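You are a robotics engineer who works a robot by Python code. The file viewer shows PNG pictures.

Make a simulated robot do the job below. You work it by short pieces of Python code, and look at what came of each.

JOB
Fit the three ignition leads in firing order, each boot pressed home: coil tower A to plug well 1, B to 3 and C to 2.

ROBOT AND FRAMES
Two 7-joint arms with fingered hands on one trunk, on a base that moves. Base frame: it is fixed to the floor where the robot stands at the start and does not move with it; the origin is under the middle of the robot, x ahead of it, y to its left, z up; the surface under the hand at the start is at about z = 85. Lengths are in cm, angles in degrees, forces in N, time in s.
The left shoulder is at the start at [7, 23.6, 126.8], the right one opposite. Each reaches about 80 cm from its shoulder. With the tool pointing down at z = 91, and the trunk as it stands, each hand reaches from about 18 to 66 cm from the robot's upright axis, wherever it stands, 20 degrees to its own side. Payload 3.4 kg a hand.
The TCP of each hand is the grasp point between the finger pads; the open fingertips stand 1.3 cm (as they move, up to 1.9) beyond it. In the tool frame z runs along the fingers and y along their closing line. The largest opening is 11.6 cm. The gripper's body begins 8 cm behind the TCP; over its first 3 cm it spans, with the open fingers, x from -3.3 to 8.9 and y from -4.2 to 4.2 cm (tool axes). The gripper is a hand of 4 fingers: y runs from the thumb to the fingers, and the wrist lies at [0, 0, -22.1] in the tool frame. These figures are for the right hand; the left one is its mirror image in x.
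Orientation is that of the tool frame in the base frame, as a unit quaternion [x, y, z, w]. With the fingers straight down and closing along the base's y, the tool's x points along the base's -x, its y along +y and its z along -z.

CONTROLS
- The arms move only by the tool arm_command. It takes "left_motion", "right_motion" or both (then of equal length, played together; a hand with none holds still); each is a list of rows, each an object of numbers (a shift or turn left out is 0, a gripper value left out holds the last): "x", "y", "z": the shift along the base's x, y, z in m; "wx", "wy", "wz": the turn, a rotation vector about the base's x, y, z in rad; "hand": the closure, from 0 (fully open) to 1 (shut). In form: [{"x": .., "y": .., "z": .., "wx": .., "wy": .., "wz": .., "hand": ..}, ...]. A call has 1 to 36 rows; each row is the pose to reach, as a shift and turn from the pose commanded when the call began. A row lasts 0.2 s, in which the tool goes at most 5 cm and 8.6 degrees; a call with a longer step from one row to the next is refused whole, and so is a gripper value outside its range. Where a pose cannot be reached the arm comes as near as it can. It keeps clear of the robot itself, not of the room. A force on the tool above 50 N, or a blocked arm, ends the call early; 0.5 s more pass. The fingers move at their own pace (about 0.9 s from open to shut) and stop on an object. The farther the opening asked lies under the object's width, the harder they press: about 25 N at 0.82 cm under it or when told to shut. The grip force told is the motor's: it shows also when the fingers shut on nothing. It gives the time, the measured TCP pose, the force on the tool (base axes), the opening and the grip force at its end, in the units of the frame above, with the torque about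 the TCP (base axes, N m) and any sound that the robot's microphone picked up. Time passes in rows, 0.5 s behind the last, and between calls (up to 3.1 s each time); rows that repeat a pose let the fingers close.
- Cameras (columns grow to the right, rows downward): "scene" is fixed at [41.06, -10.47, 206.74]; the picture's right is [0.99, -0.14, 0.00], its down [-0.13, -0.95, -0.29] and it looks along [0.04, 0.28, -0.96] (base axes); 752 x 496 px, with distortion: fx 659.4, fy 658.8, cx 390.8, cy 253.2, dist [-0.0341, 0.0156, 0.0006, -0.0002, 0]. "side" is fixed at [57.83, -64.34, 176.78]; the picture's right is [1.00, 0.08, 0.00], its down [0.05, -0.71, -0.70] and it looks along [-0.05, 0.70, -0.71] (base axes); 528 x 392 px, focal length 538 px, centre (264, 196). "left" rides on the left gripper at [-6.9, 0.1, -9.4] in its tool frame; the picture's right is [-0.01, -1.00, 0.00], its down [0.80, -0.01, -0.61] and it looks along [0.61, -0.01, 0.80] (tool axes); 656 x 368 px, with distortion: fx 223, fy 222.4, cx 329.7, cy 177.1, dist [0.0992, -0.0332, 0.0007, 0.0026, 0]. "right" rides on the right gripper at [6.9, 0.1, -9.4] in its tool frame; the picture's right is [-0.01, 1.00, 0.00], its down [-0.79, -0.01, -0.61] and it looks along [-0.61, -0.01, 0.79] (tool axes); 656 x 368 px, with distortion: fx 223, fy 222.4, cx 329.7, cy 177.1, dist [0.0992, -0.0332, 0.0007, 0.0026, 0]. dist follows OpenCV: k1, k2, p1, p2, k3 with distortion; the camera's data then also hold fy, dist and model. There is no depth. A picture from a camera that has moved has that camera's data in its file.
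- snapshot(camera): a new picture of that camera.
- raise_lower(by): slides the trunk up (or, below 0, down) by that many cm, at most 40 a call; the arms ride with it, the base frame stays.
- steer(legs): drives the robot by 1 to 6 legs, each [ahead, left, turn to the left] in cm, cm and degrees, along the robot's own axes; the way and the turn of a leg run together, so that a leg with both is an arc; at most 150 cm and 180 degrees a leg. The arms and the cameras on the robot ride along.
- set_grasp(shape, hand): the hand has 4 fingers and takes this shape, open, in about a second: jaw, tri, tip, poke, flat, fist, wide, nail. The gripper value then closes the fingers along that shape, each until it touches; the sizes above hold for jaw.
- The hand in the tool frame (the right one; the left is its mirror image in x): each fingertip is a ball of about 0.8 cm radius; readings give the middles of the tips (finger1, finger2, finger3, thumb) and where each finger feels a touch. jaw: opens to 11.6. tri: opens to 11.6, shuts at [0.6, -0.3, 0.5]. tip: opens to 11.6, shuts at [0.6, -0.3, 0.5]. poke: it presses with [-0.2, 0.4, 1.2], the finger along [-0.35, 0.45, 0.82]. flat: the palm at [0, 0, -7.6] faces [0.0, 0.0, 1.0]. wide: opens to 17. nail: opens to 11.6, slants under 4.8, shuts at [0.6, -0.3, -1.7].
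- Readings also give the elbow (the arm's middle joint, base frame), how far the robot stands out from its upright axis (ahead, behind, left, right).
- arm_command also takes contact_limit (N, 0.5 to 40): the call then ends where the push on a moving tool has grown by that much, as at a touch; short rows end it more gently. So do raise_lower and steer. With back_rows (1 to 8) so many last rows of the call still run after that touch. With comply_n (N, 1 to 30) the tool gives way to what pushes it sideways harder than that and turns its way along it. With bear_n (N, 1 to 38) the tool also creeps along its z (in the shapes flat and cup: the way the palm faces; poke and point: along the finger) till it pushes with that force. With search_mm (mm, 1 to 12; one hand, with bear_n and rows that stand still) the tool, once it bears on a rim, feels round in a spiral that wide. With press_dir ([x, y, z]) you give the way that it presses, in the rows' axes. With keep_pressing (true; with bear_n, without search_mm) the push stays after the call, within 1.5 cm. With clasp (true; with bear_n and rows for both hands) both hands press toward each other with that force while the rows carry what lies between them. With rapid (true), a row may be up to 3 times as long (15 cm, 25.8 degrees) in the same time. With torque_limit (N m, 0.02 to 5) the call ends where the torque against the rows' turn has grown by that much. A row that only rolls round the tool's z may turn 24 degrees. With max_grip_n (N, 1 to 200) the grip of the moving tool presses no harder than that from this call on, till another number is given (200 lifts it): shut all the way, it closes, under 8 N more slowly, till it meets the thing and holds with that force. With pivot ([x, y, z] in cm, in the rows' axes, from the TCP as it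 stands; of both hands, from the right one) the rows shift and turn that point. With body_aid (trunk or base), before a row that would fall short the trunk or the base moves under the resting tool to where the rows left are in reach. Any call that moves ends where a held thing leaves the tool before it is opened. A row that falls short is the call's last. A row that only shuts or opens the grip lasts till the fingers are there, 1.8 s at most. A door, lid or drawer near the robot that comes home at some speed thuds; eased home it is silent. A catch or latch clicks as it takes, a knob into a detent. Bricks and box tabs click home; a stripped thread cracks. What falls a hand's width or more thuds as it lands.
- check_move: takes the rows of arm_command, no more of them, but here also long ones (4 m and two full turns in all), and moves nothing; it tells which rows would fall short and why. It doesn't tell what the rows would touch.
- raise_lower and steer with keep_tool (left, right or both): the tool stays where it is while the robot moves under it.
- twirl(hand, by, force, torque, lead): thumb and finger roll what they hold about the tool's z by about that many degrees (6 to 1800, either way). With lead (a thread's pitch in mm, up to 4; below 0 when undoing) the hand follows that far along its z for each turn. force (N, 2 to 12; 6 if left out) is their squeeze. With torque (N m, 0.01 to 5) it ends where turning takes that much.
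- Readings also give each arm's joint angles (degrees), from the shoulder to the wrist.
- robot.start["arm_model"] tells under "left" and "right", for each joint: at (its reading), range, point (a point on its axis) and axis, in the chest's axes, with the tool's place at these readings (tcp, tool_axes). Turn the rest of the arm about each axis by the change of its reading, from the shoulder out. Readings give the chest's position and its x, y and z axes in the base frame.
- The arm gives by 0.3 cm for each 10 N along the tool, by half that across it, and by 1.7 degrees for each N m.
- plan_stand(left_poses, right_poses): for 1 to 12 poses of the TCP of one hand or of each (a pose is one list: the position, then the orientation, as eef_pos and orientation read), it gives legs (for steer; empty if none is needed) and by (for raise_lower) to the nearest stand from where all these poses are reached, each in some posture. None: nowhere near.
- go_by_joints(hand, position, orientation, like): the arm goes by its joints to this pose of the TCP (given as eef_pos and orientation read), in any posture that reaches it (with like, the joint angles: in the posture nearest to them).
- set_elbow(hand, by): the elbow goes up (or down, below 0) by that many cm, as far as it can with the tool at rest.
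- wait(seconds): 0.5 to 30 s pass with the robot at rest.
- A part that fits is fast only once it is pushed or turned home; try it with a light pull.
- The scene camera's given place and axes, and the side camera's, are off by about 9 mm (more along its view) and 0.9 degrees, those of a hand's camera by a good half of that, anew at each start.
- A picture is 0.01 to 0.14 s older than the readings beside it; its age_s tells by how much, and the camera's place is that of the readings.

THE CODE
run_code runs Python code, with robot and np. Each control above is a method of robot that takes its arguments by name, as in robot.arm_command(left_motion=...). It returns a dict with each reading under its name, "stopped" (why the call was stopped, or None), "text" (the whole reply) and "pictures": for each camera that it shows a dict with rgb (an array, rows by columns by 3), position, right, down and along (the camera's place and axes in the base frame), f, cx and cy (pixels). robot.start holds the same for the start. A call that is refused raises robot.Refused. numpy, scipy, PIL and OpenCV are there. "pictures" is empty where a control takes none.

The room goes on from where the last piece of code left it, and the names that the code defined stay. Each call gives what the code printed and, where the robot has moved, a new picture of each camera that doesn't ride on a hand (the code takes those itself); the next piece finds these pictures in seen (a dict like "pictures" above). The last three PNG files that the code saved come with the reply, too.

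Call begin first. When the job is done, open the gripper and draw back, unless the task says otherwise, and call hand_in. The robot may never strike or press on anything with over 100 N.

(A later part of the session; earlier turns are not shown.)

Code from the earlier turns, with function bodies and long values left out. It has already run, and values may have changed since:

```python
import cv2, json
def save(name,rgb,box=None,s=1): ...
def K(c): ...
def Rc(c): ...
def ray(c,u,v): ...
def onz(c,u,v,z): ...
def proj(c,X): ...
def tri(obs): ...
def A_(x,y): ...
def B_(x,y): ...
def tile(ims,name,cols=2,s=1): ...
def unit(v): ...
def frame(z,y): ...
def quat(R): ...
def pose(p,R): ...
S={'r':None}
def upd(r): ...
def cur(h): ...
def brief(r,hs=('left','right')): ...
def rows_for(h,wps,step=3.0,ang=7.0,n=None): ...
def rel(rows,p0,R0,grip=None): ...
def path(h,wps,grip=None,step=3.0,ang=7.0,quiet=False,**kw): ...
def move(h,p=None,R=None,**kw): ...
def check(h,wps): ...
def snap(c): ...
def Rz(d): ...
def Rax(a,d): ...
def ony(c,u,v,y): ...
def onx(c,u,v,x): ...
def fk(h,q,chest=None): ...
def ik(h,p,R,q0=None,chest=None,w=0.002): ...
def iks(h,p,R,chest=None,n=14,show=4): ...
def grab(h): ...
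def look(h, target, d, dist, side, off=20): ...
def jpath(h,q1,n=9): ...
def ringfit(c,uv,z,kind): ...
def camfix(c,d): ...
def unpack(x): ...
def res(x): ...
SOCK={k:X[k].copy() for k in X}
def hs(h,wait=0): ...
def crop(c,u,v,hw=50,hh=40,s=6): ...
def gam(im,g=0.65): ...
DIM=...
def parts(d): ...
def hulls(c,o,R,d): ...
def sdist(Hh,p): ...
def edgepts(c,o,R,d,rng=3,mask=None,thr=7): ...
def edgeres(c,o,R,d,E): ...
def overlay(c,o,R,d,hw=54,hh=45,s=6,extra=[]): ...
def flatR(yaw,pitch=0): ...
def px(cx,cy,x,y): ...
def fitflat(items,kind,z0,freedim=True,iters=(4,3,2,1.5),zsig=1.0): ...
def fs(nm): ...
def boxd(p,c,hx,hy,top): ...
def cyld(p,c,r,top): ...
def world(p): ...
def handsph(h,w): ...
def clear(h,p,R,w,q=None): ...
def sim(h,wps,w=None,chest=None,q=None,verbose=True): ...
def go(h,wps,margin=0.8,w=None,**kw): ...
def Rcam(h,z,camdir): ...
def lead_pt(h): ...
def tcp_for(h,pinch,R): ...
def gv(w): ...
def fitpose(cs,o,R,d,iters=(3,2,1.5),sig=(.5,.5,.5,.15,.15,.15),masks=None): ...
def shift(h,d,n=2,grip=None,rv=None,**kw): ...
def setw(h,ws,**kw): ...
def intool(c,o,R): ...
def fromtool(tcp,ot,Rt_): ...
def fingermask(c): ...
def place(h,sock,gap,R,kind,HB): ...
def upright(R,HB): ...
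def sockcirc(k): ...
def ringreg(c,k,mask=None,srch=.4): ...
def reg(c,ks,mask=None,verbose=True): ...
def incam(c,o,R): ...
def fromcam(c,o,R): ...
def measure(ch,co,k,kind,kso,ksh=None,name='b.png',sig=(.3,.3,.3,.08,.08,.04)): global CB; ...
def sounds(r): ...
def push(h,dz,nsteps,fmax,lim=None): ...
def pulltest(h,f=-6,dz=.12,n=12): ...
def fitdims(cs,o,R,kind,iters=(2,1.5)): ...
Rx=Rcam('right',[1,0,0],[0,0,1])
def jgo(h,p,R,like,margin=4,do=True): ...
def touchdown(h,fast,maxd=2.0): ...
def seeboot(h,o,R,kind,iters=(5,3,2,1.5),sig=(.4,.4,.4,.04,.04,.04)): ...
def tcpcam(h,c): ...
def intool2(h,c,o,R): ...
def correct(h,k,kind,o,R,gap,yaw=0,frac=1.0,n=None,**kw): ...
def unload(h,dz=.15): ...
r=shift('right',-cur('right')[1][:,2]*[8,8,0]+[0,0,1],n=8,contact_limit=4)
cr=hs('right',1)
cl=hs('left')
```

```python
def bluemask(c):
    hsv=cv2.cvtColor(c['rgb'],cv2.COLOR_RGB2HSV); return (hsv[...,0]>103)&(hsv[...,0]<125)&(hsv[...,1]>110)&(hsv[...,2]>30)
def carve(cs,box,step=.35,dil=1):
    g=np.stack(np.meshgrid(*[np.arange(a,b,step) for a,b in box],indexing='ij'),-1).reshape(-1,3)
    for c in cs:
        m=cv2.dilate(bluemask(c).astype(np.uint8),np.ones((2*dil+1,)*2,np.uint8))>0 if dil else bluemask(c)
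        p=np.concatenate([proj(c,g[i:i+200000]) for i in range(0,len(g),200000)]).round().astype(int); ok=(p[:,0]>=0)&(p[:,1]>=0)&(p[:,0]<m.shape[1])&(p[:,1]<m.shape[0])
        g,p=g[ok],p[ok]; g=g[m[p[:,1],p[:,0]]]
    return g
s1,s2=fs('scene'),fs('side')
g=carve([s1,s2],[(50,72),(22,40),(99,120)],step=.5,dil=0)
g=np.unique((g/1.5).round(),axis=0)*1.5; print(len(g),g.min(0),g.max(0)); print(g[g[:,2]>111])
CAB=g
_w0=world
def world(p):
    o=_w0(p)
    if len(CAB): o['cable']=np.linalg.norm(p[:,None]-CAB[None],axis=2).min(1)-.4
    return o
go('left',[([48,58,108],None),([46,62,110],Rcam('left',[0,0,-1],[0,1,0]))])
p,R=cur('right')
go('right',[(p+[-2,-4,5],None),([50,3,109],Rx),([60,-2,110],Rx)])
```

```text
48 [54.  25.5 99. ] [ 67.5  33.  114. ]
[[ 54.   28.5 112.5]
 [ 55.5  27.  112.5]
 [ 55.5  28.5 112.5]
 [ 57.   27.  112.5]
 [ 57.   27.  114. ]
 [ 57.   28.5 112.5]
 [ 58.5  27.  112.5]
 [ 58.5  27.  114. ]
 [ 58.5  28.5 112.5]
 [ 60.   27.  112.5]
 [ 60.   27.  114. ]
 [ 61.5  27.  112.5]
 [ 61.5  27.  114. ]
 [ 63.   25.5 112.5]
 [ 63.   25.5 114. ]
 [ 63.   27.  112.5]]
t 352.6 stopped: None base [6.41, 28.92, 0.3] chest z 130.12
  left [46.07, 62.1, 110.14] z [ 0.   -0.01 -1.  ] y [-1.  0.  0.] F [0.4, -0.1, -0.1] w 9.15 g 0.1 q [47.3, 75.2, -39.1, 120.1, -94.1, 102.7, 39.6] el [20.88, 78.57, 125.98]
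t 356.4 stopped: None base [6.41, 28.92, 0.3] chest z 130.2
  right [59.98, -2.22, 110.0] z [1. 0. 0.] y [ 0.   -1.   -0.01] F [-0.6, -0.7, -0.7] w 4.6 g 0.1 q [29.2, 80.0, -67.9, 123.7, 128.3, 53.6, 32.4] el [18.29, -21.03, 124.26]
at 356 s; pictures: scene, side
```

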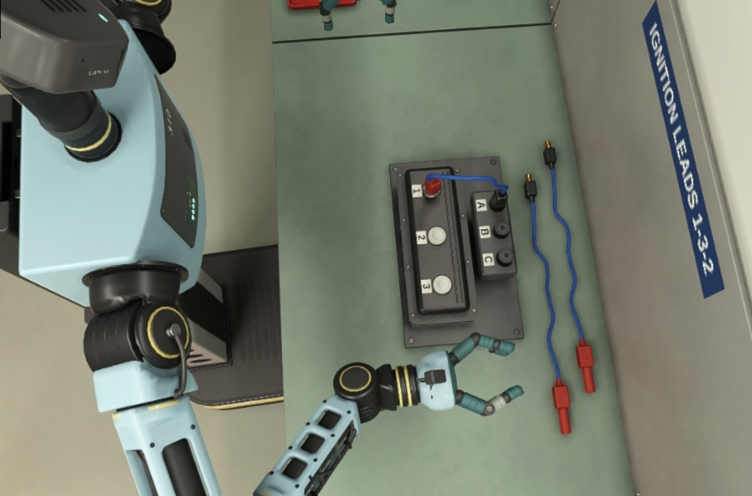

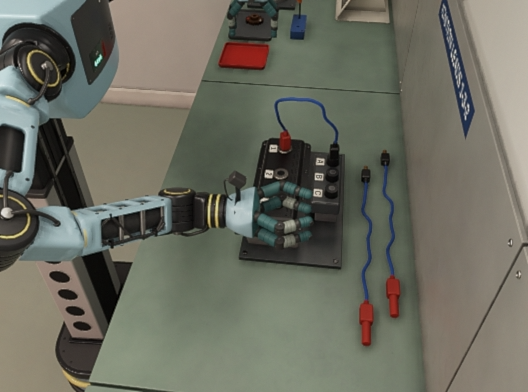

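```python
cw=hs('right',.5)
go('right',[([63,-5,109],Rx)])
Rs=Rcam('right',[0,0,-1],[0,-1,0])
jgo('right',[52,-6,108],Rs,[99,72,-100,108,-88,87,45])
r=upd(robot.steer(legs=[[0,-6,-.3]])); r=upd(robot.steer(legs=[[14,0,0]],contact_limit=10)); brief(r)
cw2=hs('right',.5)
tile([cw['rgb'],cw2['rgb']],'a.png',cols=1,s=2)
```

```text
t 357.9 stopped: None base [6.42, 28.92, 0.3] chest z 130.2
  right [63.07, -5.19, 109.1] z [1. 0. 0.] y [ 0. -1.  0.] F [-0.4, 0.0, 0.7] w 4.6 g 0.0 q [30.7, 77.8, -66.3, 114.8, 126.4, 47.1, 36.6] el [18.62, -20.56, 123.51]
[ 63.  -5. 109.] [1. 0. 0.] wr [ 41.  -5. 109.] el [ 19. -21. 124.] (15.47, 'cover', 'knuckle')
[ 63.  -1. 119.] [0.9 0.2 0.4] wr [ 43.  -5. 111.] el [ 20. -20. 124.] (18.29, 'wall', 'tip')
[ 59.   5. 127.] [0.6 0.5 0.6] wr [ 45.  -5. 113.] el [ 21. -20. 125.] (18.65, 'cable', 'knuckle')
[ 53.  11. 129.] [0.3 0.7 0.6] wr [ 46.  -5. 116.] el [ 22. -20. 125.] (16.49, 'cable', 'knuckle')
[ 47.  15. 126.] [-0.1  0.9  0.4] wr [ 48.  -5. 118.] el [ 23. -20. 126.] (14.86, 'cable', 'knuckle')
[ 43.  16. 120.] [-0.3  1.  -0. ] wr [ 49.  -5. 121.] el [ 23. -20. 127.] (13.84, 'cable', 'tip')
[ 43.  12. 113.] [-0.4  0.8 -0.5] wr [ 51.  -6. 124.] el [ 24. -20. 129.] (14.82, 'cover', 'link')
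[ 46.   4. 108.] [-0.2  0.4 -0.9] wr [ 51.  -6. 127.] el [ 24. -20. 130.] (12.97, 'cover', 'tip')
[ 52.  -6. 108.] [ 0. -0. -1.] wr [ 52.  -6. 130.] el [ 25. -20. 131.] (18.95, 'cover', 'tip')
[  99.   72. -100.  104.  -88.   87.   32.] 0.0
t 362.1 stopped: None base [6.41, 28.92, 0.3] chest z 130.33
  right [52.03, -6.04, 108.03] z [-0. -0. -1.] y [-1.  0.  0.] F [-0.3, 0.1, 0.0] w 4.59 g 0.1 q [92.8, 72.5, -93.4, 104.4, -89.5, 89.0, 32.1] el [24.33, -19.57, 130.71]
t 367.2 stopped: None base [20.02, 23.16, -0.1] chest z 130.37
  left [60.25, 55.84, 110.2] z [-0.  0. -1.] y [-1.    0.01  0.  ] F [-0.4, 0.5, 0.6] w 9.15 g 0.1 q [46.7, 75.4, -38.9, 120.4, -94.4, 102.5, 39.7] el [35.52, 72.75, 125.97]
  right [65.89, -12.3, 107.96] z [-0. -0. -1.] y [-1.    0.01  0.  ] F [0.1, -0.5, 0.6] w 4.59 g 0.1 q [92.8, 72.6, -93.4, 104.4, -89.5, 89.0, 32.1] el [37.96, -25.77, 130.91]
at 368 s; pictures: scene, side, a.png
```

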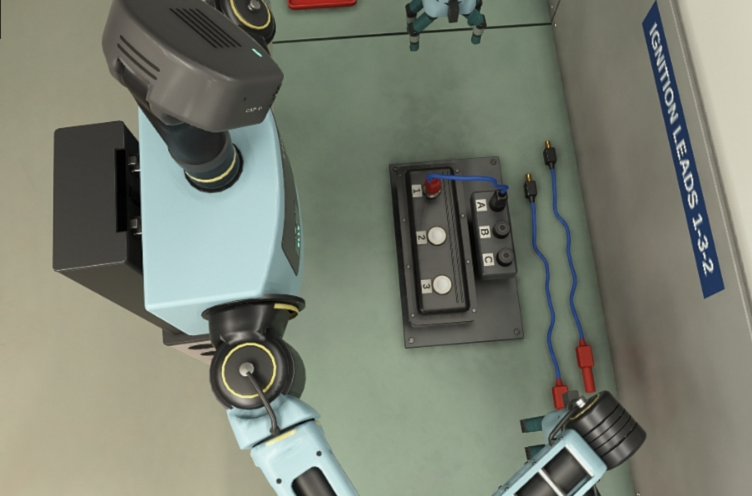

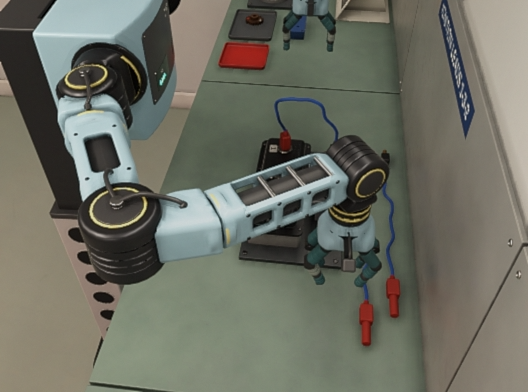

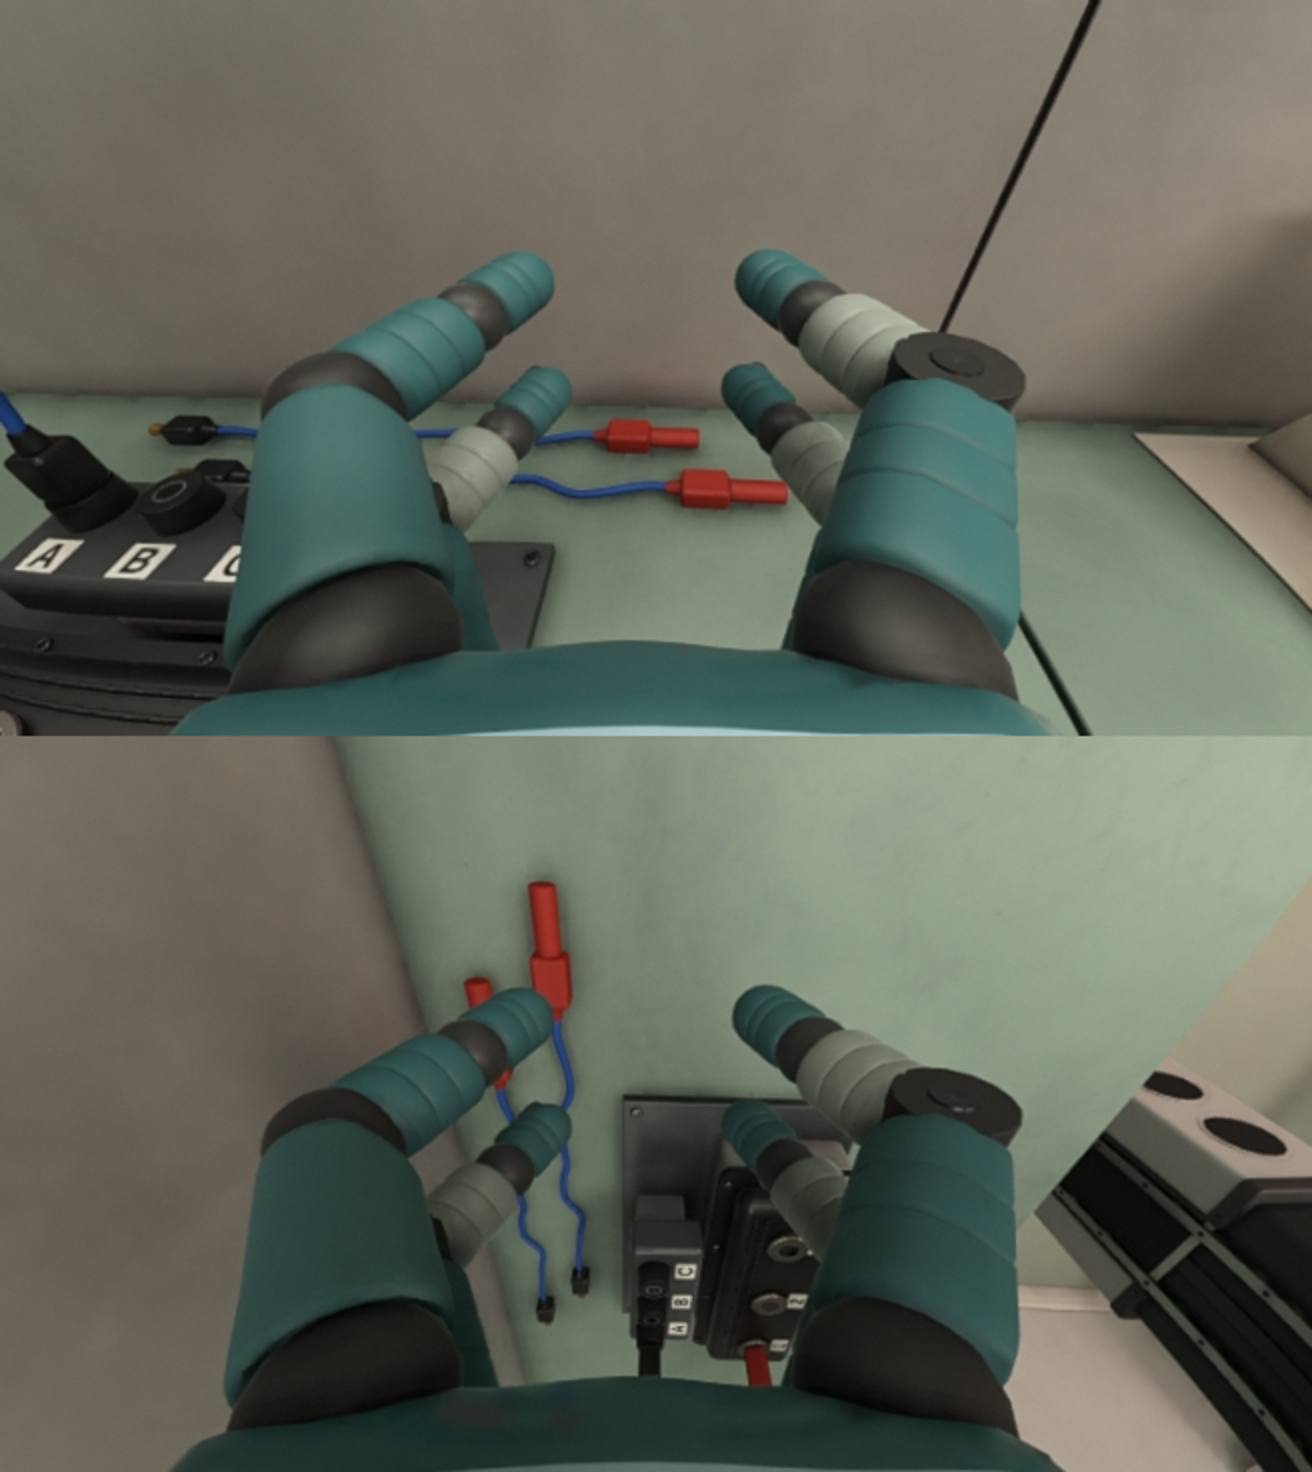

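```python
print('wall',[onz(cw2,u/2,(v-736)/2,85).round(1) for u,v in [(335,740),(412,1005),(525,1380)]],[onz(cw,u/2,v/2,85).round(1) for u,v in [(100,396),(650,407),(1100,421)]])
print('wall seam',[onz(cw,u/2,v/2,85).round(1) for u,v in [(1022,615),(1088,735)]],'card',[onz(cw,u/2,v/2,85).round(1) for u,v in [(1135,434),(1312,612)]])
REDS={}
for k,ctr,tip in [('L2',[73.03,-5.73],[72.6,-12.06]),('L3',[78.84,.75],[78.51,-5.61])]:
    a=unit(np.r_[np.subtract(tip,ctr),0]); o=np.r_[ctr,86.03]+a*1.9; R=frame(a,np.cross([0,0,1],a)); cs=[cw,cw2] if k=='L2' else [cw]
    o,R=fitpose(cs,o,R,DIM['r'],masks=[fingermask(c) for c in cs],sig=(.05,.5,.5,.1,.01,.01)); REDS[k]=(o,R); print(k,o,R[:,2])
r=upd(robot.raise_lower(by=-7)); brief(r)
o,R=REDS['L2']; a=unit(np.r_[R[:2,2],0]); Rp=Rcam('right',[0,0,-1],a); pp=tcp_for('right',o+a*2.6,Rp)
sim('right',[(pp+[0,0,4],Rp),(pp,Rp),(pp+a*14+[0,0,.3],Rp)],w=3.4)
go('right',[(pp+[0,0,4],Rp)],grip=gv(3.5))
c,o,R=seeboot('right',o,R,'r',sig=(.1,.4,.4,.05,.01,.01)); t=intool2('right',c,o,R); print('pinch in tool',t[0]+t[1][:,2]*2.6,t[1][:,2])
save('a.png',c['rgb'],None,2)
```

```text
wall [array([ 82.9, -19.3,  85. ]), array([84.5, -3.5, 85. ]), array([88.5, 64.5, 85. ])] [array([87.4, 54.8, 85. ]), array([84. , -1.6, 85. ]), array([ 81.8, -43.4,  85. ])]
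wall seam [array([ 64.6, -25.6,  85. ]), array([ 58.6, -25.1,  85. ])] card [array([ 80.2, -45.1,  85. ]), array([ 64.6, -44. ,  85. ])]
L2 [73.05 -7.98 86.28] [-0.07 -1.    0.  ]
L3 [79.05 -1.55 86.05] [-0.06 -1.   -0.  ]
t 369.2 stopped: None base [20.0, 23.16, -0.1] chest z 123.36
  left [60.14, 55.84, 103.23] z [ 0.  0. -1.] y [-1.    0.01  0.  ] F [-0.8, -0.6, 0.4] w 9.15 g 0.0 q [47.3, 75.6, -39.7, 120.4, -94.2, 102.1, 39.7] el [35.19, 72.65, 119.24]
  right [65.7, -12.2, 101.08] z [ 0.  0. -1.] y [-1.    0.01  0.  ] F [-0.4, 0.6, 1.0] w 4.59 g 0.0 q [93.3, 72.5, -94.0, 104.4, -89.4, 88.9, 32.1] el [37.86, -25.59, 123.96]
   [ 72.7 -12.5  90.7] q [ 82.  56. -98.  79. -92.  75.  28.] err 0.0 clear (3.95, 'wall', 'knuckle')
   [ 72.7 -12.5  86.7] q [ 78.  54. -99.  76. -92.  70.  27.] err 0.0 clear (0.46, 'table', 'tip')
   [ 71.8 -26.4  87. ] q [ 76.  59. -97.  57. -86.  70.   2.] err 0.0 clear (0.56, 'table', 'tip')
t 371.0 stopped: None base [20.0, 23.16, -0.1] chest z 123.36
  right [72.75, -12.47, 90.59] z [-0. -0. -1.] y [-1.    0.07  0.  ] F [0.8, -0.7, -0.2] w 3.53 g 0.0 q [81.7, 56.2, -96.8, 79.5, -92.1, 75.7, 27.7] el [44.86, -21.87, 120.42]
pinch in tool [-1.77  0.05  4.58] [ 1. -0. -0.]
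at 372 s; pictures: scene, side, a.png
```

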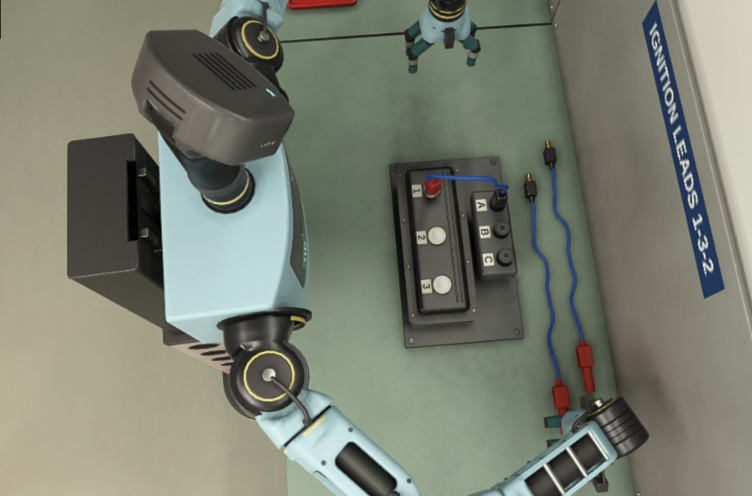

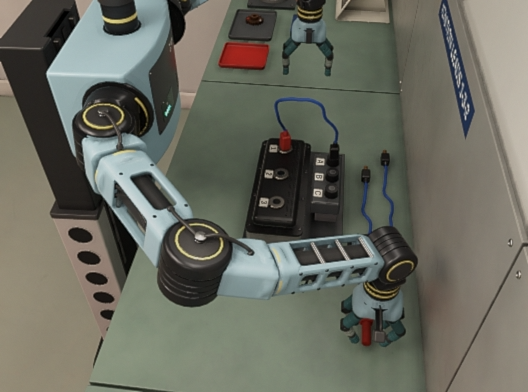

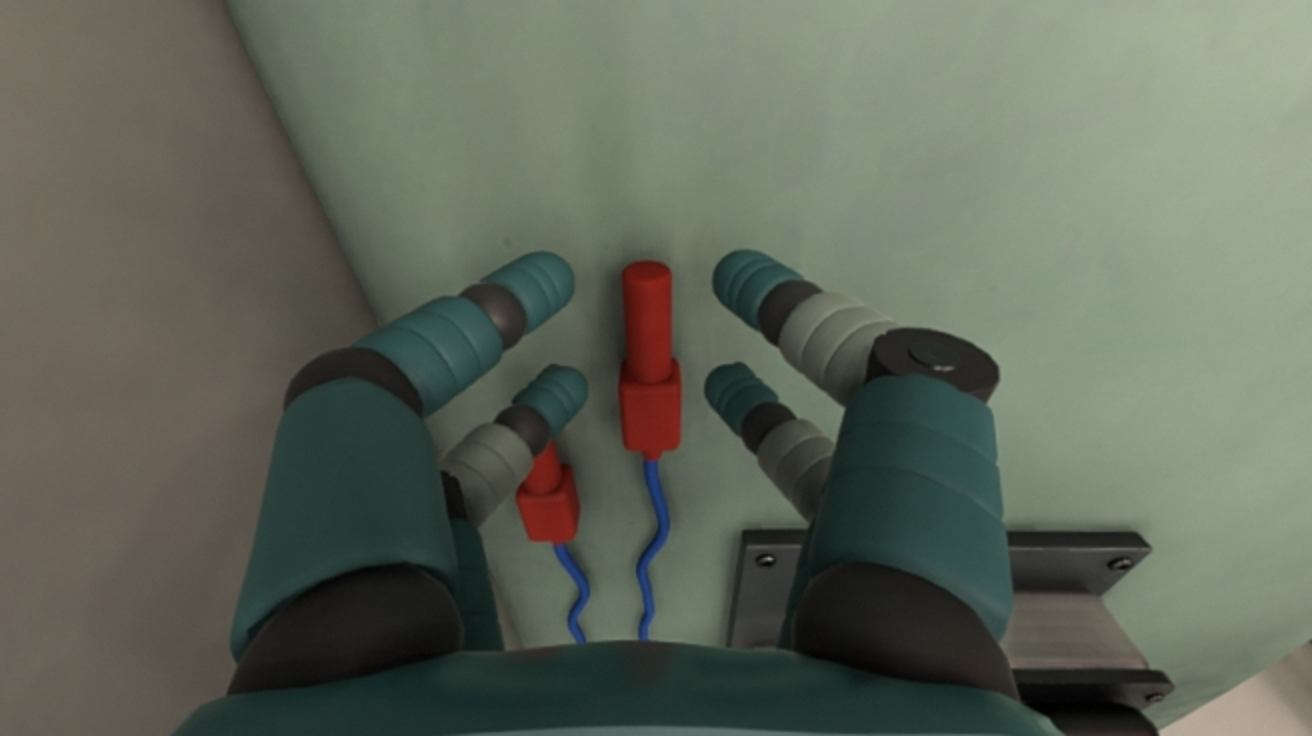

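```python
r=touchdown('right',3.3)
if r['stopped'] and cur('right')[0][2]<86.55:
    shift('right',[0,0,.22])
    r=setw('right',[3.0,2.5,2.1,1.7,1.3,.8,.8,.8])
    shift('right',[0,0,.5])
    r=shift('right',a*14,n=14,contact_limit=5); brief(r,['right'])
    c=hs('right',.5); save('a.png',c['rgb'],None,2)
```

```text
t 376.1 stopped: stopped in row 11 (right hand): the force on the tool changed by as much as was asked; the commanded pose now lies on the row's line, as far along as the tool got base [20.0, 23.16, -0.1] chest z 123.31
  right [72.74, -12.44, 86.39] z [-0.  0. -1.] y [-1.    0.07  0.  ] F [0.1, -0.6, 2.9] w 3.51 g 0.0 q [77.0, 53.8, -97.6, 75.6, -93.2, 70.6, 26.7] el [44.81, -21.01, 118.98]
  >> right_touch: [-, -, [-1.81, -2.82, 1.4], -]
t 384.3 stopped: None base [20.0, 23.16, -0.1] chest z 123.32
  right [72.8, -12.48, 86.46] z [-0. -0. -1.] y [-1.    0.07  0.  ] F [0.07, -0.06, 0.19] w 1.41 g 18.5 q [77.2, 53.9, -97.5, 75.8, -93.1, 70.9, 26.7] el [45.21, -20.86, 118.86]
  >> right_touch: [-, [-1.92, 0.9, 0.52], [-1.9, -0.89, 0.49], -]
  tips [[1.99, 0.28, 0.02], [-1.88, 1.35, 0.37], [-1.87, -1.41, 0.38], [1.91, -0.77, 0.13]]
t 391.9 stopped: None base [20.0, 23.16, -0.1] chest z 123.32
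  right [71.83, -26.6, 87.01] z [-0. -0. -1.] y [-1.    0.07  0.  ] F [-0.3, 0.9, -0.2] w 1.41 g 18.6 q [74.8, 59.4, -94.0, 57.8, -87.4, 71.4, 2.1] el [42.92, -22.73, 119.15]
  >> right_touch: [-, [-1.89, 0.84, 0.49], [-1.86, -0.88, 0.46], -]
at 392 s; pictures: scene, side, a.png
```

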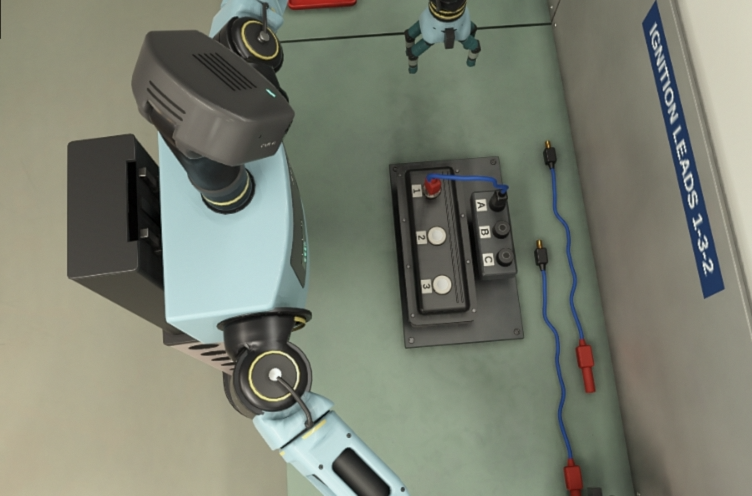

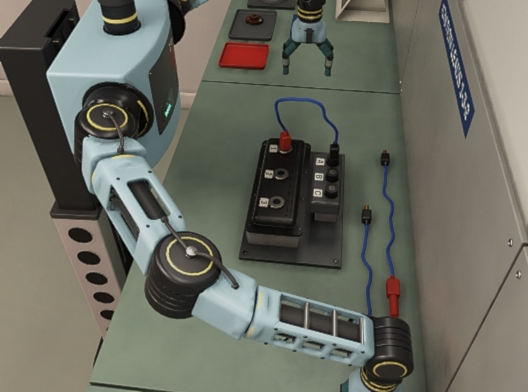

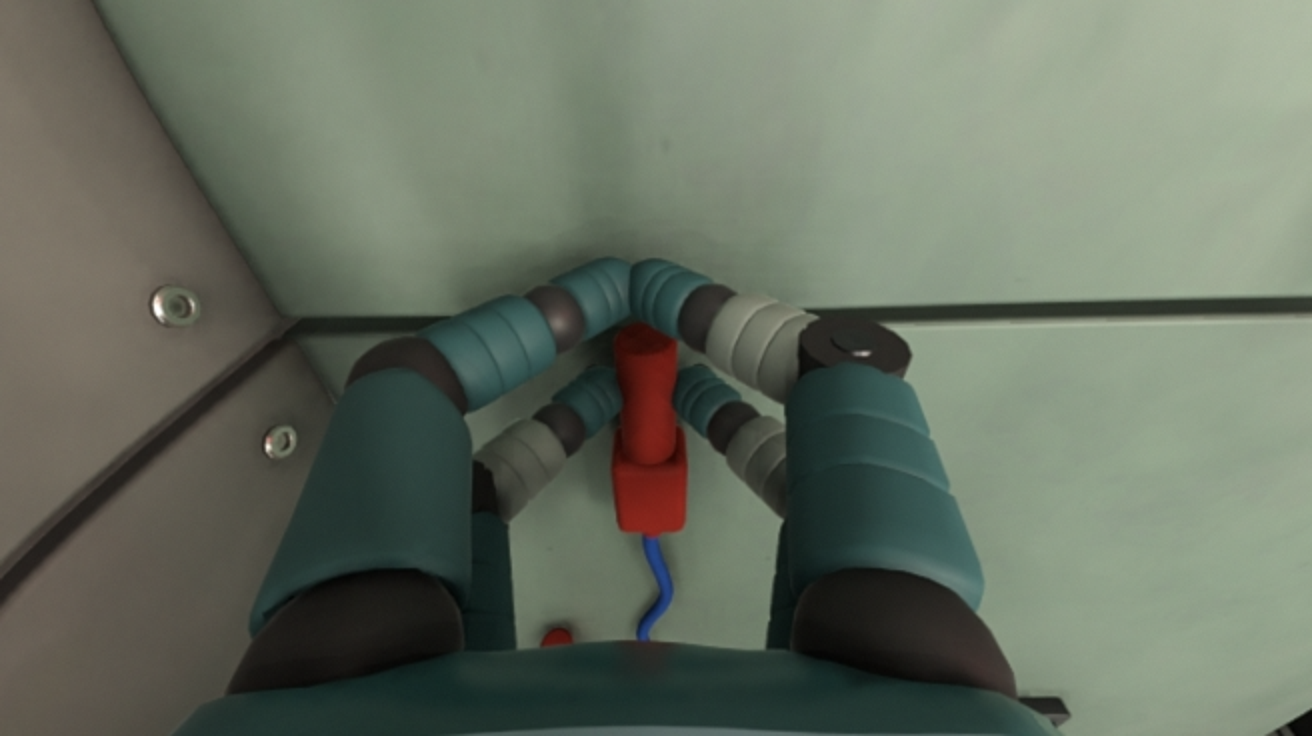

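```python
shift('right',[0,0,-.5],n=3,contact_limit=3)
setw('right',[1.4,2,3,3.5,3.5])
shift('right',[0,0,7],n=4)
s1,s2=fs('scene'),fs('side')
ctr=onz(s1,541.5,256.5,86.3); tip=onz(s1,539.3,241,86); print(ctr,tip)
a=unit(np.r_[(tip-ctr)[:2],0]); o=np.r_[ctr[:2],86]+a*1.46; R=frame(a,np.cross([0,0,1],a))
o,R=fitpose([s1,s2],o,R,DIM['b'],iters=(2,1.5),sig=(.05,.5,.5,.1,.01,.01)); print(o,R[:,2])
a=unit(np.r_[R[:2,2],0]); Rp=Rcam('right',[0,0,-1],-a); pp=tcp_for('right',np.r_[o[:2],86]-a*1.9,Rp)
RiR=Rcam('right',[0,1,0],[0,0,1]); Rvia=Rcam('right',[0,.6,-1],[-1,0,0])
pb=tcp_for('right',SOCK['B']+[0,0,1.9],RiR)
sim('right',[([74,0,96],Rp),(pp+[0,0,4],Rp),(pp,Rp),(pp+[0,-4,10],Rp),([70,8,102],Rvia),([67,12,105],RiR),(pb+[0,0,3],RiR),(pb,RiR)],w=3.4)
go('right',[([74.5,0,95],Rp),(pp+[0,0,4],Rp)])
c,o,R=seeboot('right',o,R,'b',sig=(.05,.4,.4,.08,.01,.01)); t=intool2('right',c,o,R); print('pinch in tool',t[0]-t[1][:,2]*1.9,t[1][:,2])
save('a.png',c['rgb'],None,2); save('b.png',overlay(c,o,R,DIM['b']))
```

```text
t 397.4 stopped: None base [20.0, 23.16, -0.1] chest z 123.32
  right [71.94, -26.33, 86.69] z [-0. -0. -1.] y [-1.    0.07  0.  ] F [-0.04, 0.09, -0.08] w 3.39 g 0.1 q [74.2, 58.8, -94.0, 56.9, -87.2, 70.9, 1.7] el [43.19, -22.25, 118.67]
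  tips [[1.91, 2.58, 0.48], [-1.91, 2.47, 0.46], [-1.93, -2.52, 0.5], [1.94, -2.54, 0.45]]
[75.09 20.36 86.3 ] [75.41 23.55 86.  ]
[75.14 21.97 86.01] [0.08 1.   0.  ]
   [74.  0. 96.] q [ 85.  43. -92.  83. -93.  84.  45.] err 0.0 clear (3.49, 'wall', 'knuckle')
   [74.8 18.2 90.4] q [ 80.  12. -94.  63. -96.  80.  56.] err 0.0 clear (0.43, 'coil', 'knuckle')
   [74.8 18.2 86.4] q [ 76.  10. -96.  58. -98.  76.  54.] err 0.0 clear (0.18, 'table', 'tip')
   [74.8 14.2 96.4] q [ 85.  21. -91.  72. -93.  86.  56.] err 0.0 clear (0.63, 'coil', 'knuckle')
   [ 70.   8. 102.] q [ 79.  54. -80.  96. -72.  72. 127.] err 0.0 clear (3.16, 'wall', 'wrist')
   [ 67.  12. 105.] q [ 53.  59. -74.  90. -10.  60. 162.] err 0.0 clear (3.99, 'wall', 'wrist')
   [ 66.3  23.5 103.1] q [ 53.  46. -77.  93. -13.  45. 162.] err 0.0 clear (2.17, 'cable', 'tip')
   [ 66.3  23.5 100.1] q [ 50.  43. -77.  88. -13.  47. 158.] err 0.0 clear (1.3, 'B', 'tip')
NOT MOVED, clearance (0.43, 'coil', 'knuckle')
pinch in tool [-46.58   0.18   7.61] [-1.   -0.01 -0.  ]
at 399 s; pictures: scene, side, a.png, b.png
```

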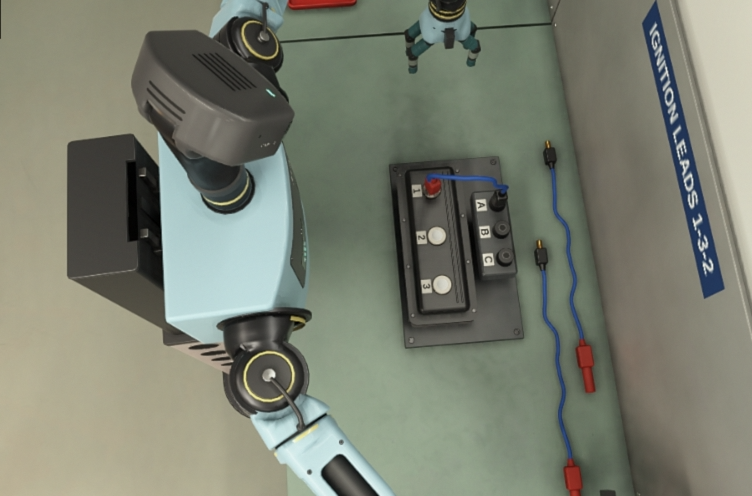

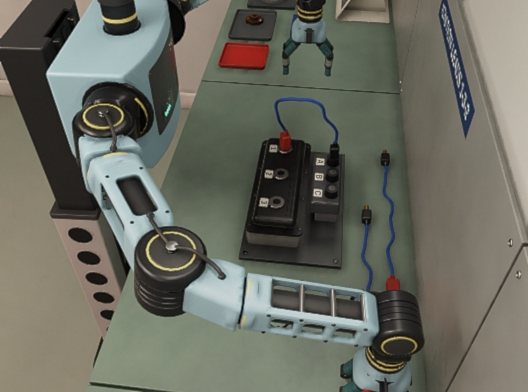

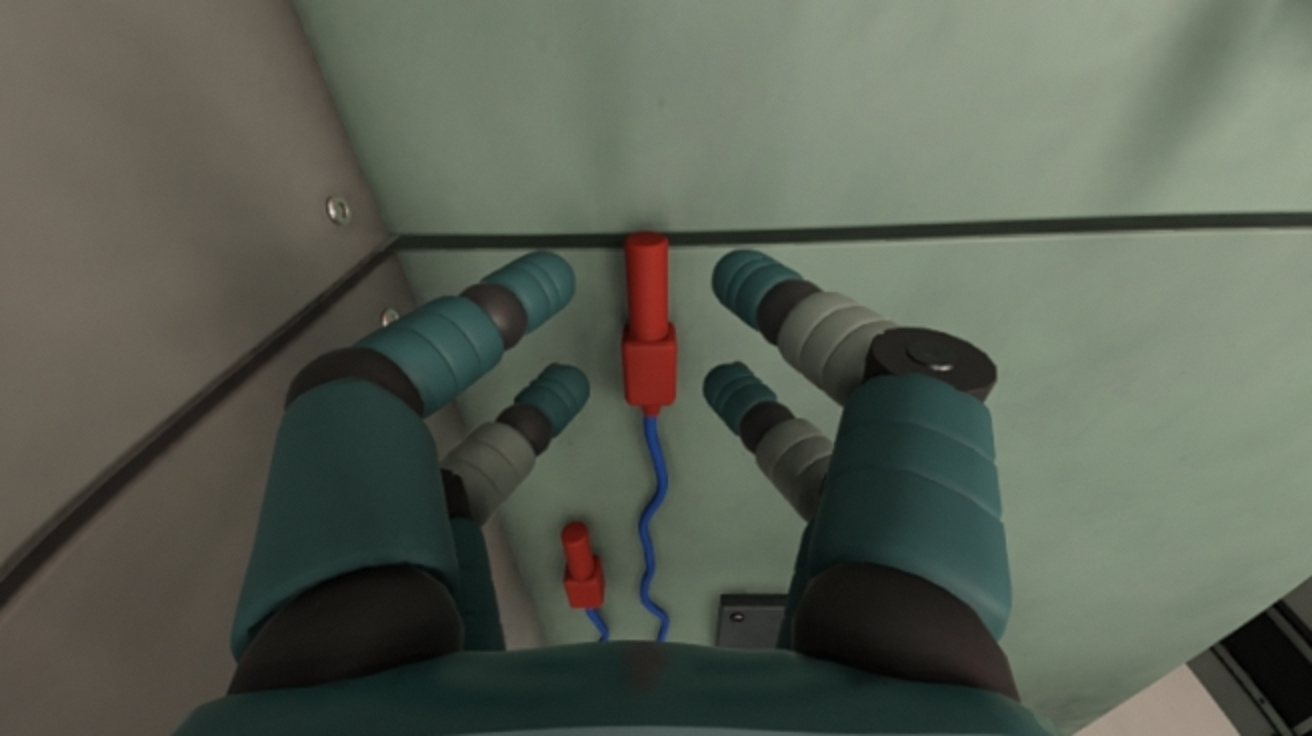

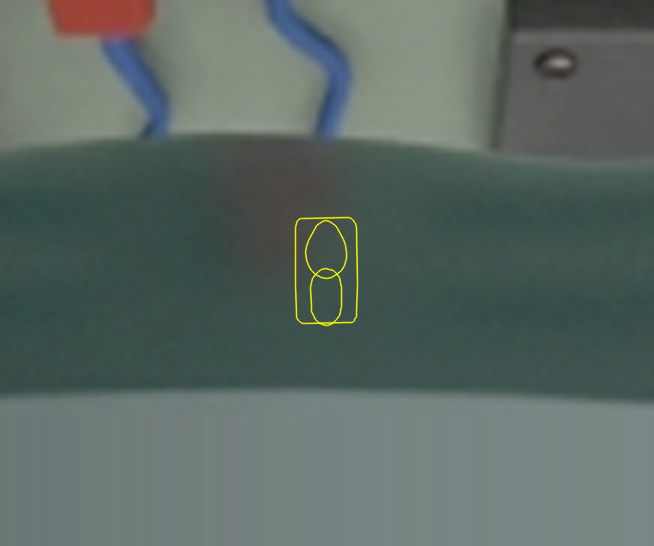

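```python
o=np.array([75.14,21.97,86.0]); R=frame(a,np.cross([0,0,1],a))
go('right',[([74.5,0,95],Rp),(pp+[.6,-8,4],Rp)])
go('right',[(pp+[.6,0,4],Rp)],contact_limit=4)
c,o,R=seeboot('right',o,R,'b',sig=(.05,.4,.4,.08,.01,.01)); t=intool2('right',c,o,R); print('pinch in tool',t[0]-t[1][:,2]*1.9,t[1][:,2])
save('a.png',c['rgb'],None,2); save('b.png',overlay(c,o,R,DIM['b']))
```

```text
t 403.1 stopped: None base [20.0, 23.16, -0.1] chest z 123.12
  right [75.48, 10.2, 90.29] z [ 0. -0. -1.] y [-1.    0.07 -0.  ] F [-0.5, 1.1, -0.4] w 3.4 g 0.0 q [81.8, 25.3, -96.5, 71.8, -94.2, 78.0, 51.5] el [52.84, -9.76, 119.34]
t 406.8 stopped: None base [20.0, 23.16, -0.1] chest z 123.25
  right [75.51, 18.32, 90.55] z [ 0. -0. -1.] y [-1.    0.08 -0.  ] F [0.0, 0.2, -0.3] w 3.4 g 0.0 q [81.3, 11.7, -95.9, 62.2, -94.1, 79.2, 56.1] el [54.18, -3.08, 119.02]
pinch in tool [-1.57  0.62  4.56] [-1.    0.01 -0.  ]
at 407 s; pictures: scene, side, a.png, b.png
```

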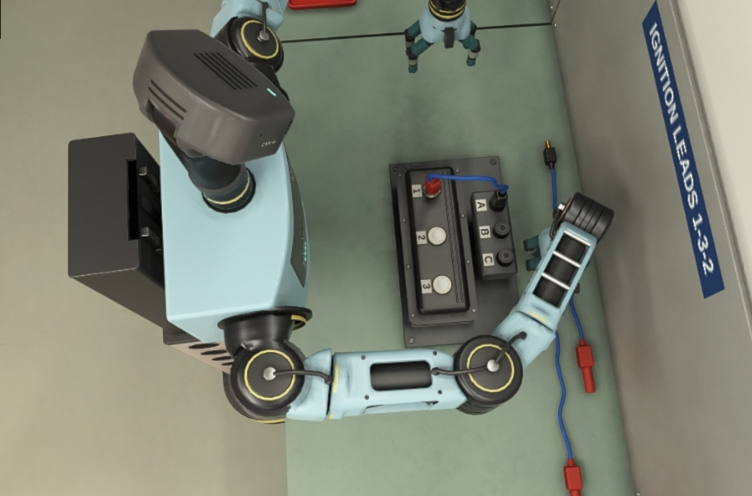

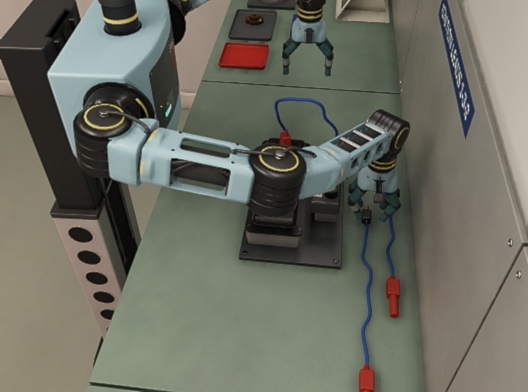

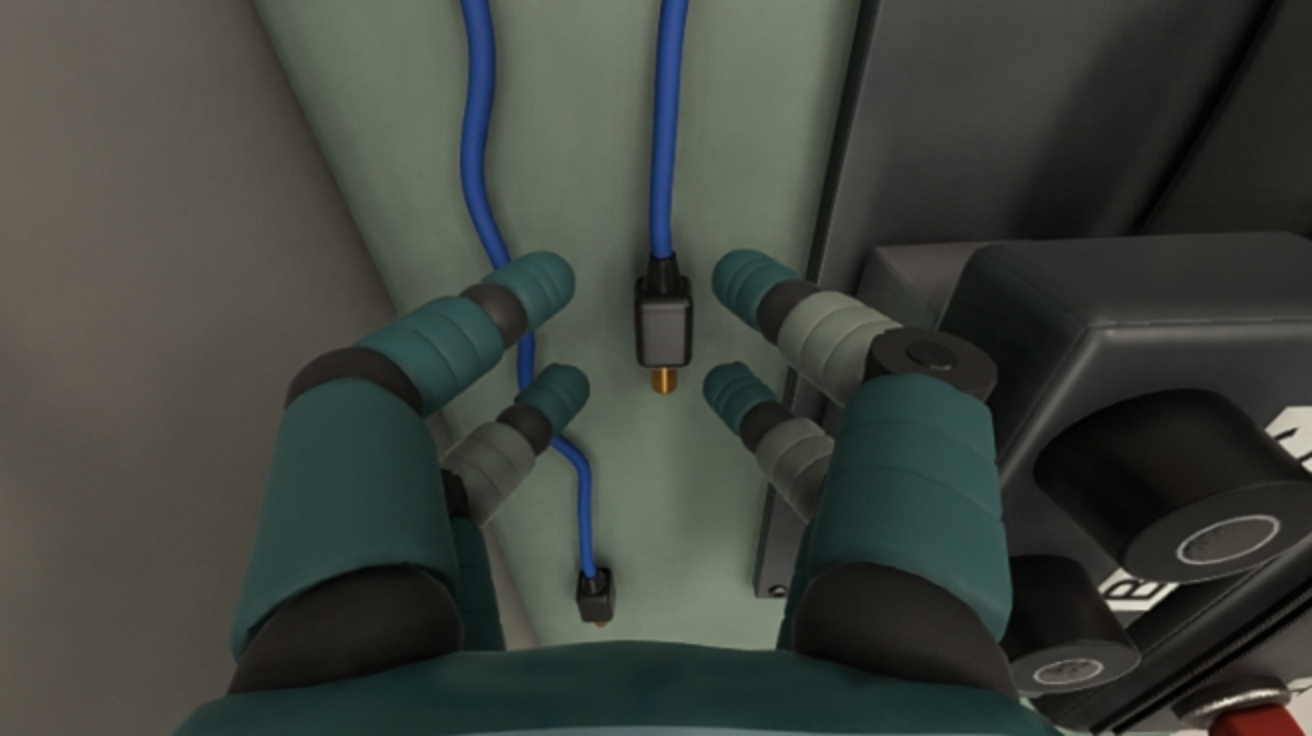

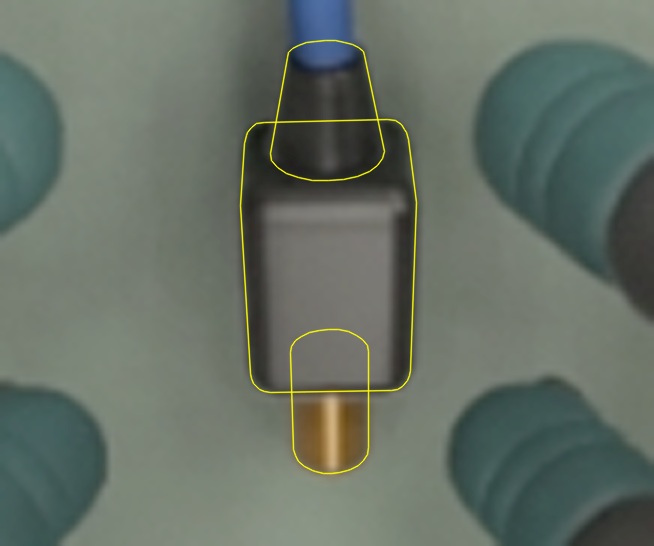

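```python
Rt=cur('right')[1]
d=Rt@np.array([.30,.47,0])
shift('right',[d[0]*.5,d[1],-1.8],n=4,contact_limit=4); r=shift('right',[d[0]*.5,0,-1.3],n=4,contact_limit=4); brief(r,['right'])
r=touchdown('right',0)
if r['stopped'] and cur('right')[0][2]<86.55:
    shift('right',[0,0,.2])
    r=setw('right',[3.0,2.6,2.2,1.8,1.4,1.0,.6,.6,.6])
    c0=hs('right')
    r=shift('right',[.6,-.5,3],n=5,contact_limit=5); brief(r,['right'])
    c1=hs('right',.5)
    o,R=fitpose([c1],*fromtool(tcpcam('right',c1),np.array([-3.8,0,.45]),frame([-1,0,0],[0,1,0])),DIM['b'],iters=(5,3,2,1.5),masks=[fingermask(c1)]); HB=intool2('right',c1,o,R); CB=incam(c1,o,R); print(HB)
    tile([gam(crop(c1,325,190,110,90,3)),overlay(c1,o,R,DIM['b'])],'a.png')
```

```text
t 409.9 stopped: None base [20.0, 23.16, -0.1] chest z 123.25
  right [74.9, 17.98, 87.5] z [ 0.  0. -1.] y [-1.    0.08  0.  ] F [0.0, 0.4, -0.3] w 3.4 g 0.0 q [78.4, 11.9, -97.4, 62.0, -95.8, 76.0, 56.3] el [54.16, -3.43, 117.29]
t 412.7 stopped: stopped in row 12 (right hand): the force on the tool changed by as much as was asked; the commanded pose now lies on the row's line, as far along as the tool got base [20.0, 23.16, -0.1] chest z 123.24
  right [74.87, 17.99, 86.36] z [ 0.  0. -1.] y [-1.    0.08  0.  ] F [0.2, -0.2, 0.3] w 3.52 g 0.1 q [77.3, 11.0, -97.7, 60.3, -96.2, 75.0, 55.7] el [53.73, -2.59, 116.67]
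t 415.5 stopped: None base [20.0, 23.16, -0.1] chest z 123.25
  right [74.85, 17.96, 86.52] z [ 0. -0. -1.] y [-1.    0.08 -0.  ] F [-0.07, 0.02, -0.06] w 1.84 g 24.3 q [77.5, 11.1, -97.7, 60.6, -96.1, 75.2, 55.8] el [53.84, -3.12, 117.0]
  >> right_touch: [-, [-1.87, 1.14, 0.42], [-1.9, -1.16, 0.43], -]
  tips [[1.9, 0.73, 0.08], [-1.91, 1.63, 0.4], [-1.92, -1.56, 0.28], [1.96, -1.1, 0.19]]
t 417.3 stopped: None base [20.0, 23.16, -0.1] chest z 123.25
  right [75.39, 17.48, 89.55] z [ 0.  0. -1.] y [-1.    0.08  0.  ] F [-0.3, 1.3, -1.0] w 1.84 g 25.1 q [80.3, 12.8, -96.3, 62.7, -94.8, 78.1, 55.7] el [54.14, -4.03, 118.27]
  >> right_touch: [-, [-1.87, 1.09, 0.46], [-1.92, -1.06, 0.37], -]
(array([-3.73,  0.07,  0.57]), array([[ 0.01,  0.01, -1.  ],
       [-0.01,  1.  ,  0.  ],
       [ 1.  ,  0.01,  0.01]]))
at 418 s; pictures: scene, side, a.png
```

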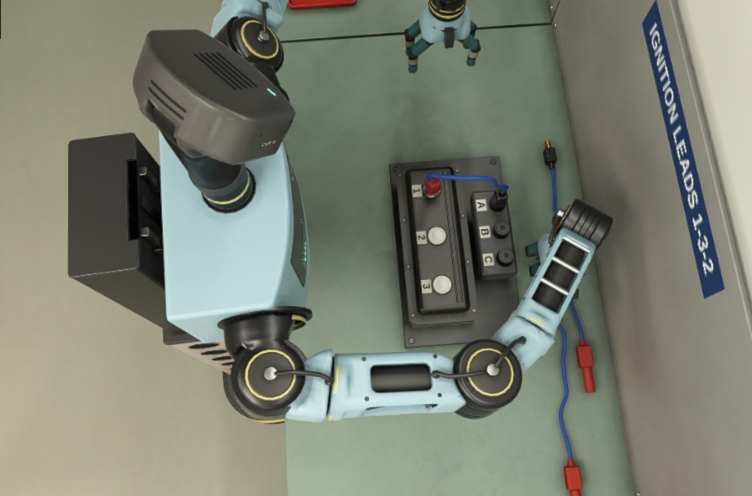

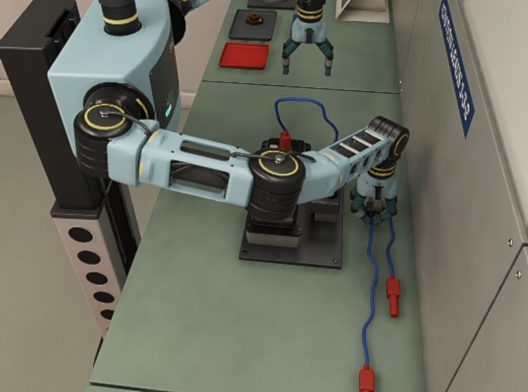

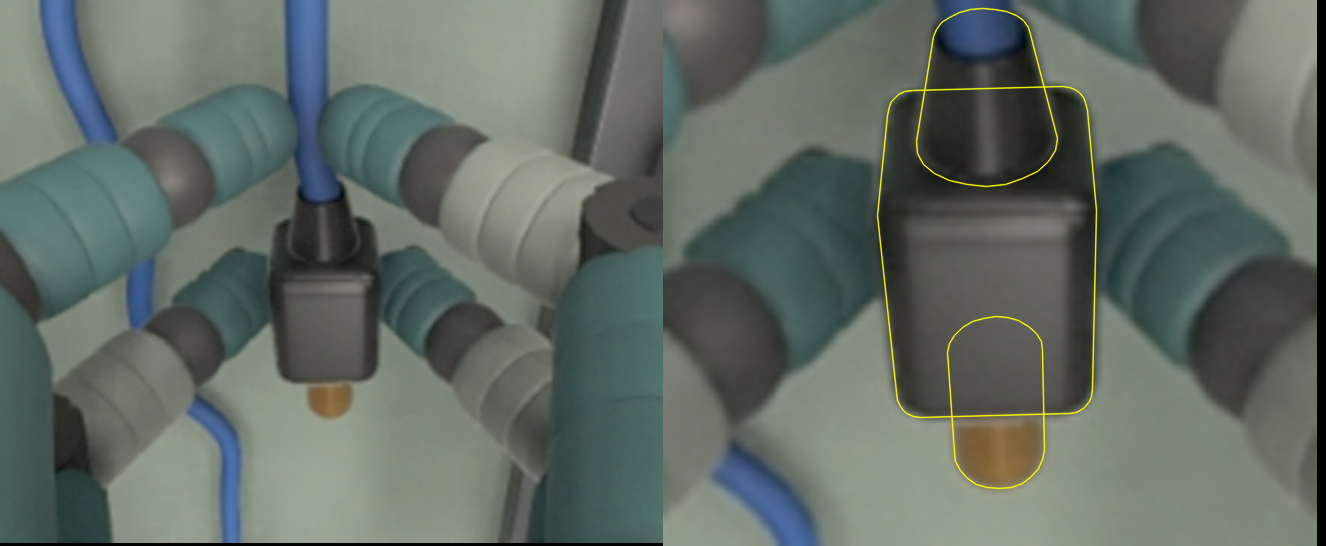

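```python
p,R=cur('right')
wp=[(p+[0,-3,4],None),([73,7,100],Rp),([69,5,102],Rvia)]
sim('right',wp)
go('right',wp,step=2,ang=5)
c=hs('right',.5); save('a.png',c['rgb'],None,2)
```

```text
[75.4 14.5 93.6] q [ 84.  19. -95.  69. -93.  82.  55.] err 0.0 clear (2.37, 'coil', 'knuckle')
   [ 73.   7. 100.] q [ 90.  36. -92.  86. -90.  88.  54.] err 0.0 clear (4.16, 'wall', 'knuckle')
   [ 69.   5. 102.] q [ 84.  60. -86.  98. -68.  71. 123.] err 0.0 clear (4.3, 'wall', 'wrist')
t 424.2 stopped: None base [20.0, 23.16, -0.1] chest z 123.17
  right [69.02, 4.95, 101.98] z [-0.    0.51 -0.86] y [0.   0.86 0.51] F [0.0, -0.6, 0.0] w 1.85 g 25.4 q [83.1, 60.4, -84.8, 98.7, -68.4, 71.3, 124.1] el [43.12, -22.82, 121.59]
  >> right_touch: [-, [-1.9, 1.1, 0.43], [-1.87, -1.13, 0.36], -]
at 425 s; pictures: scene, side, a.png
```

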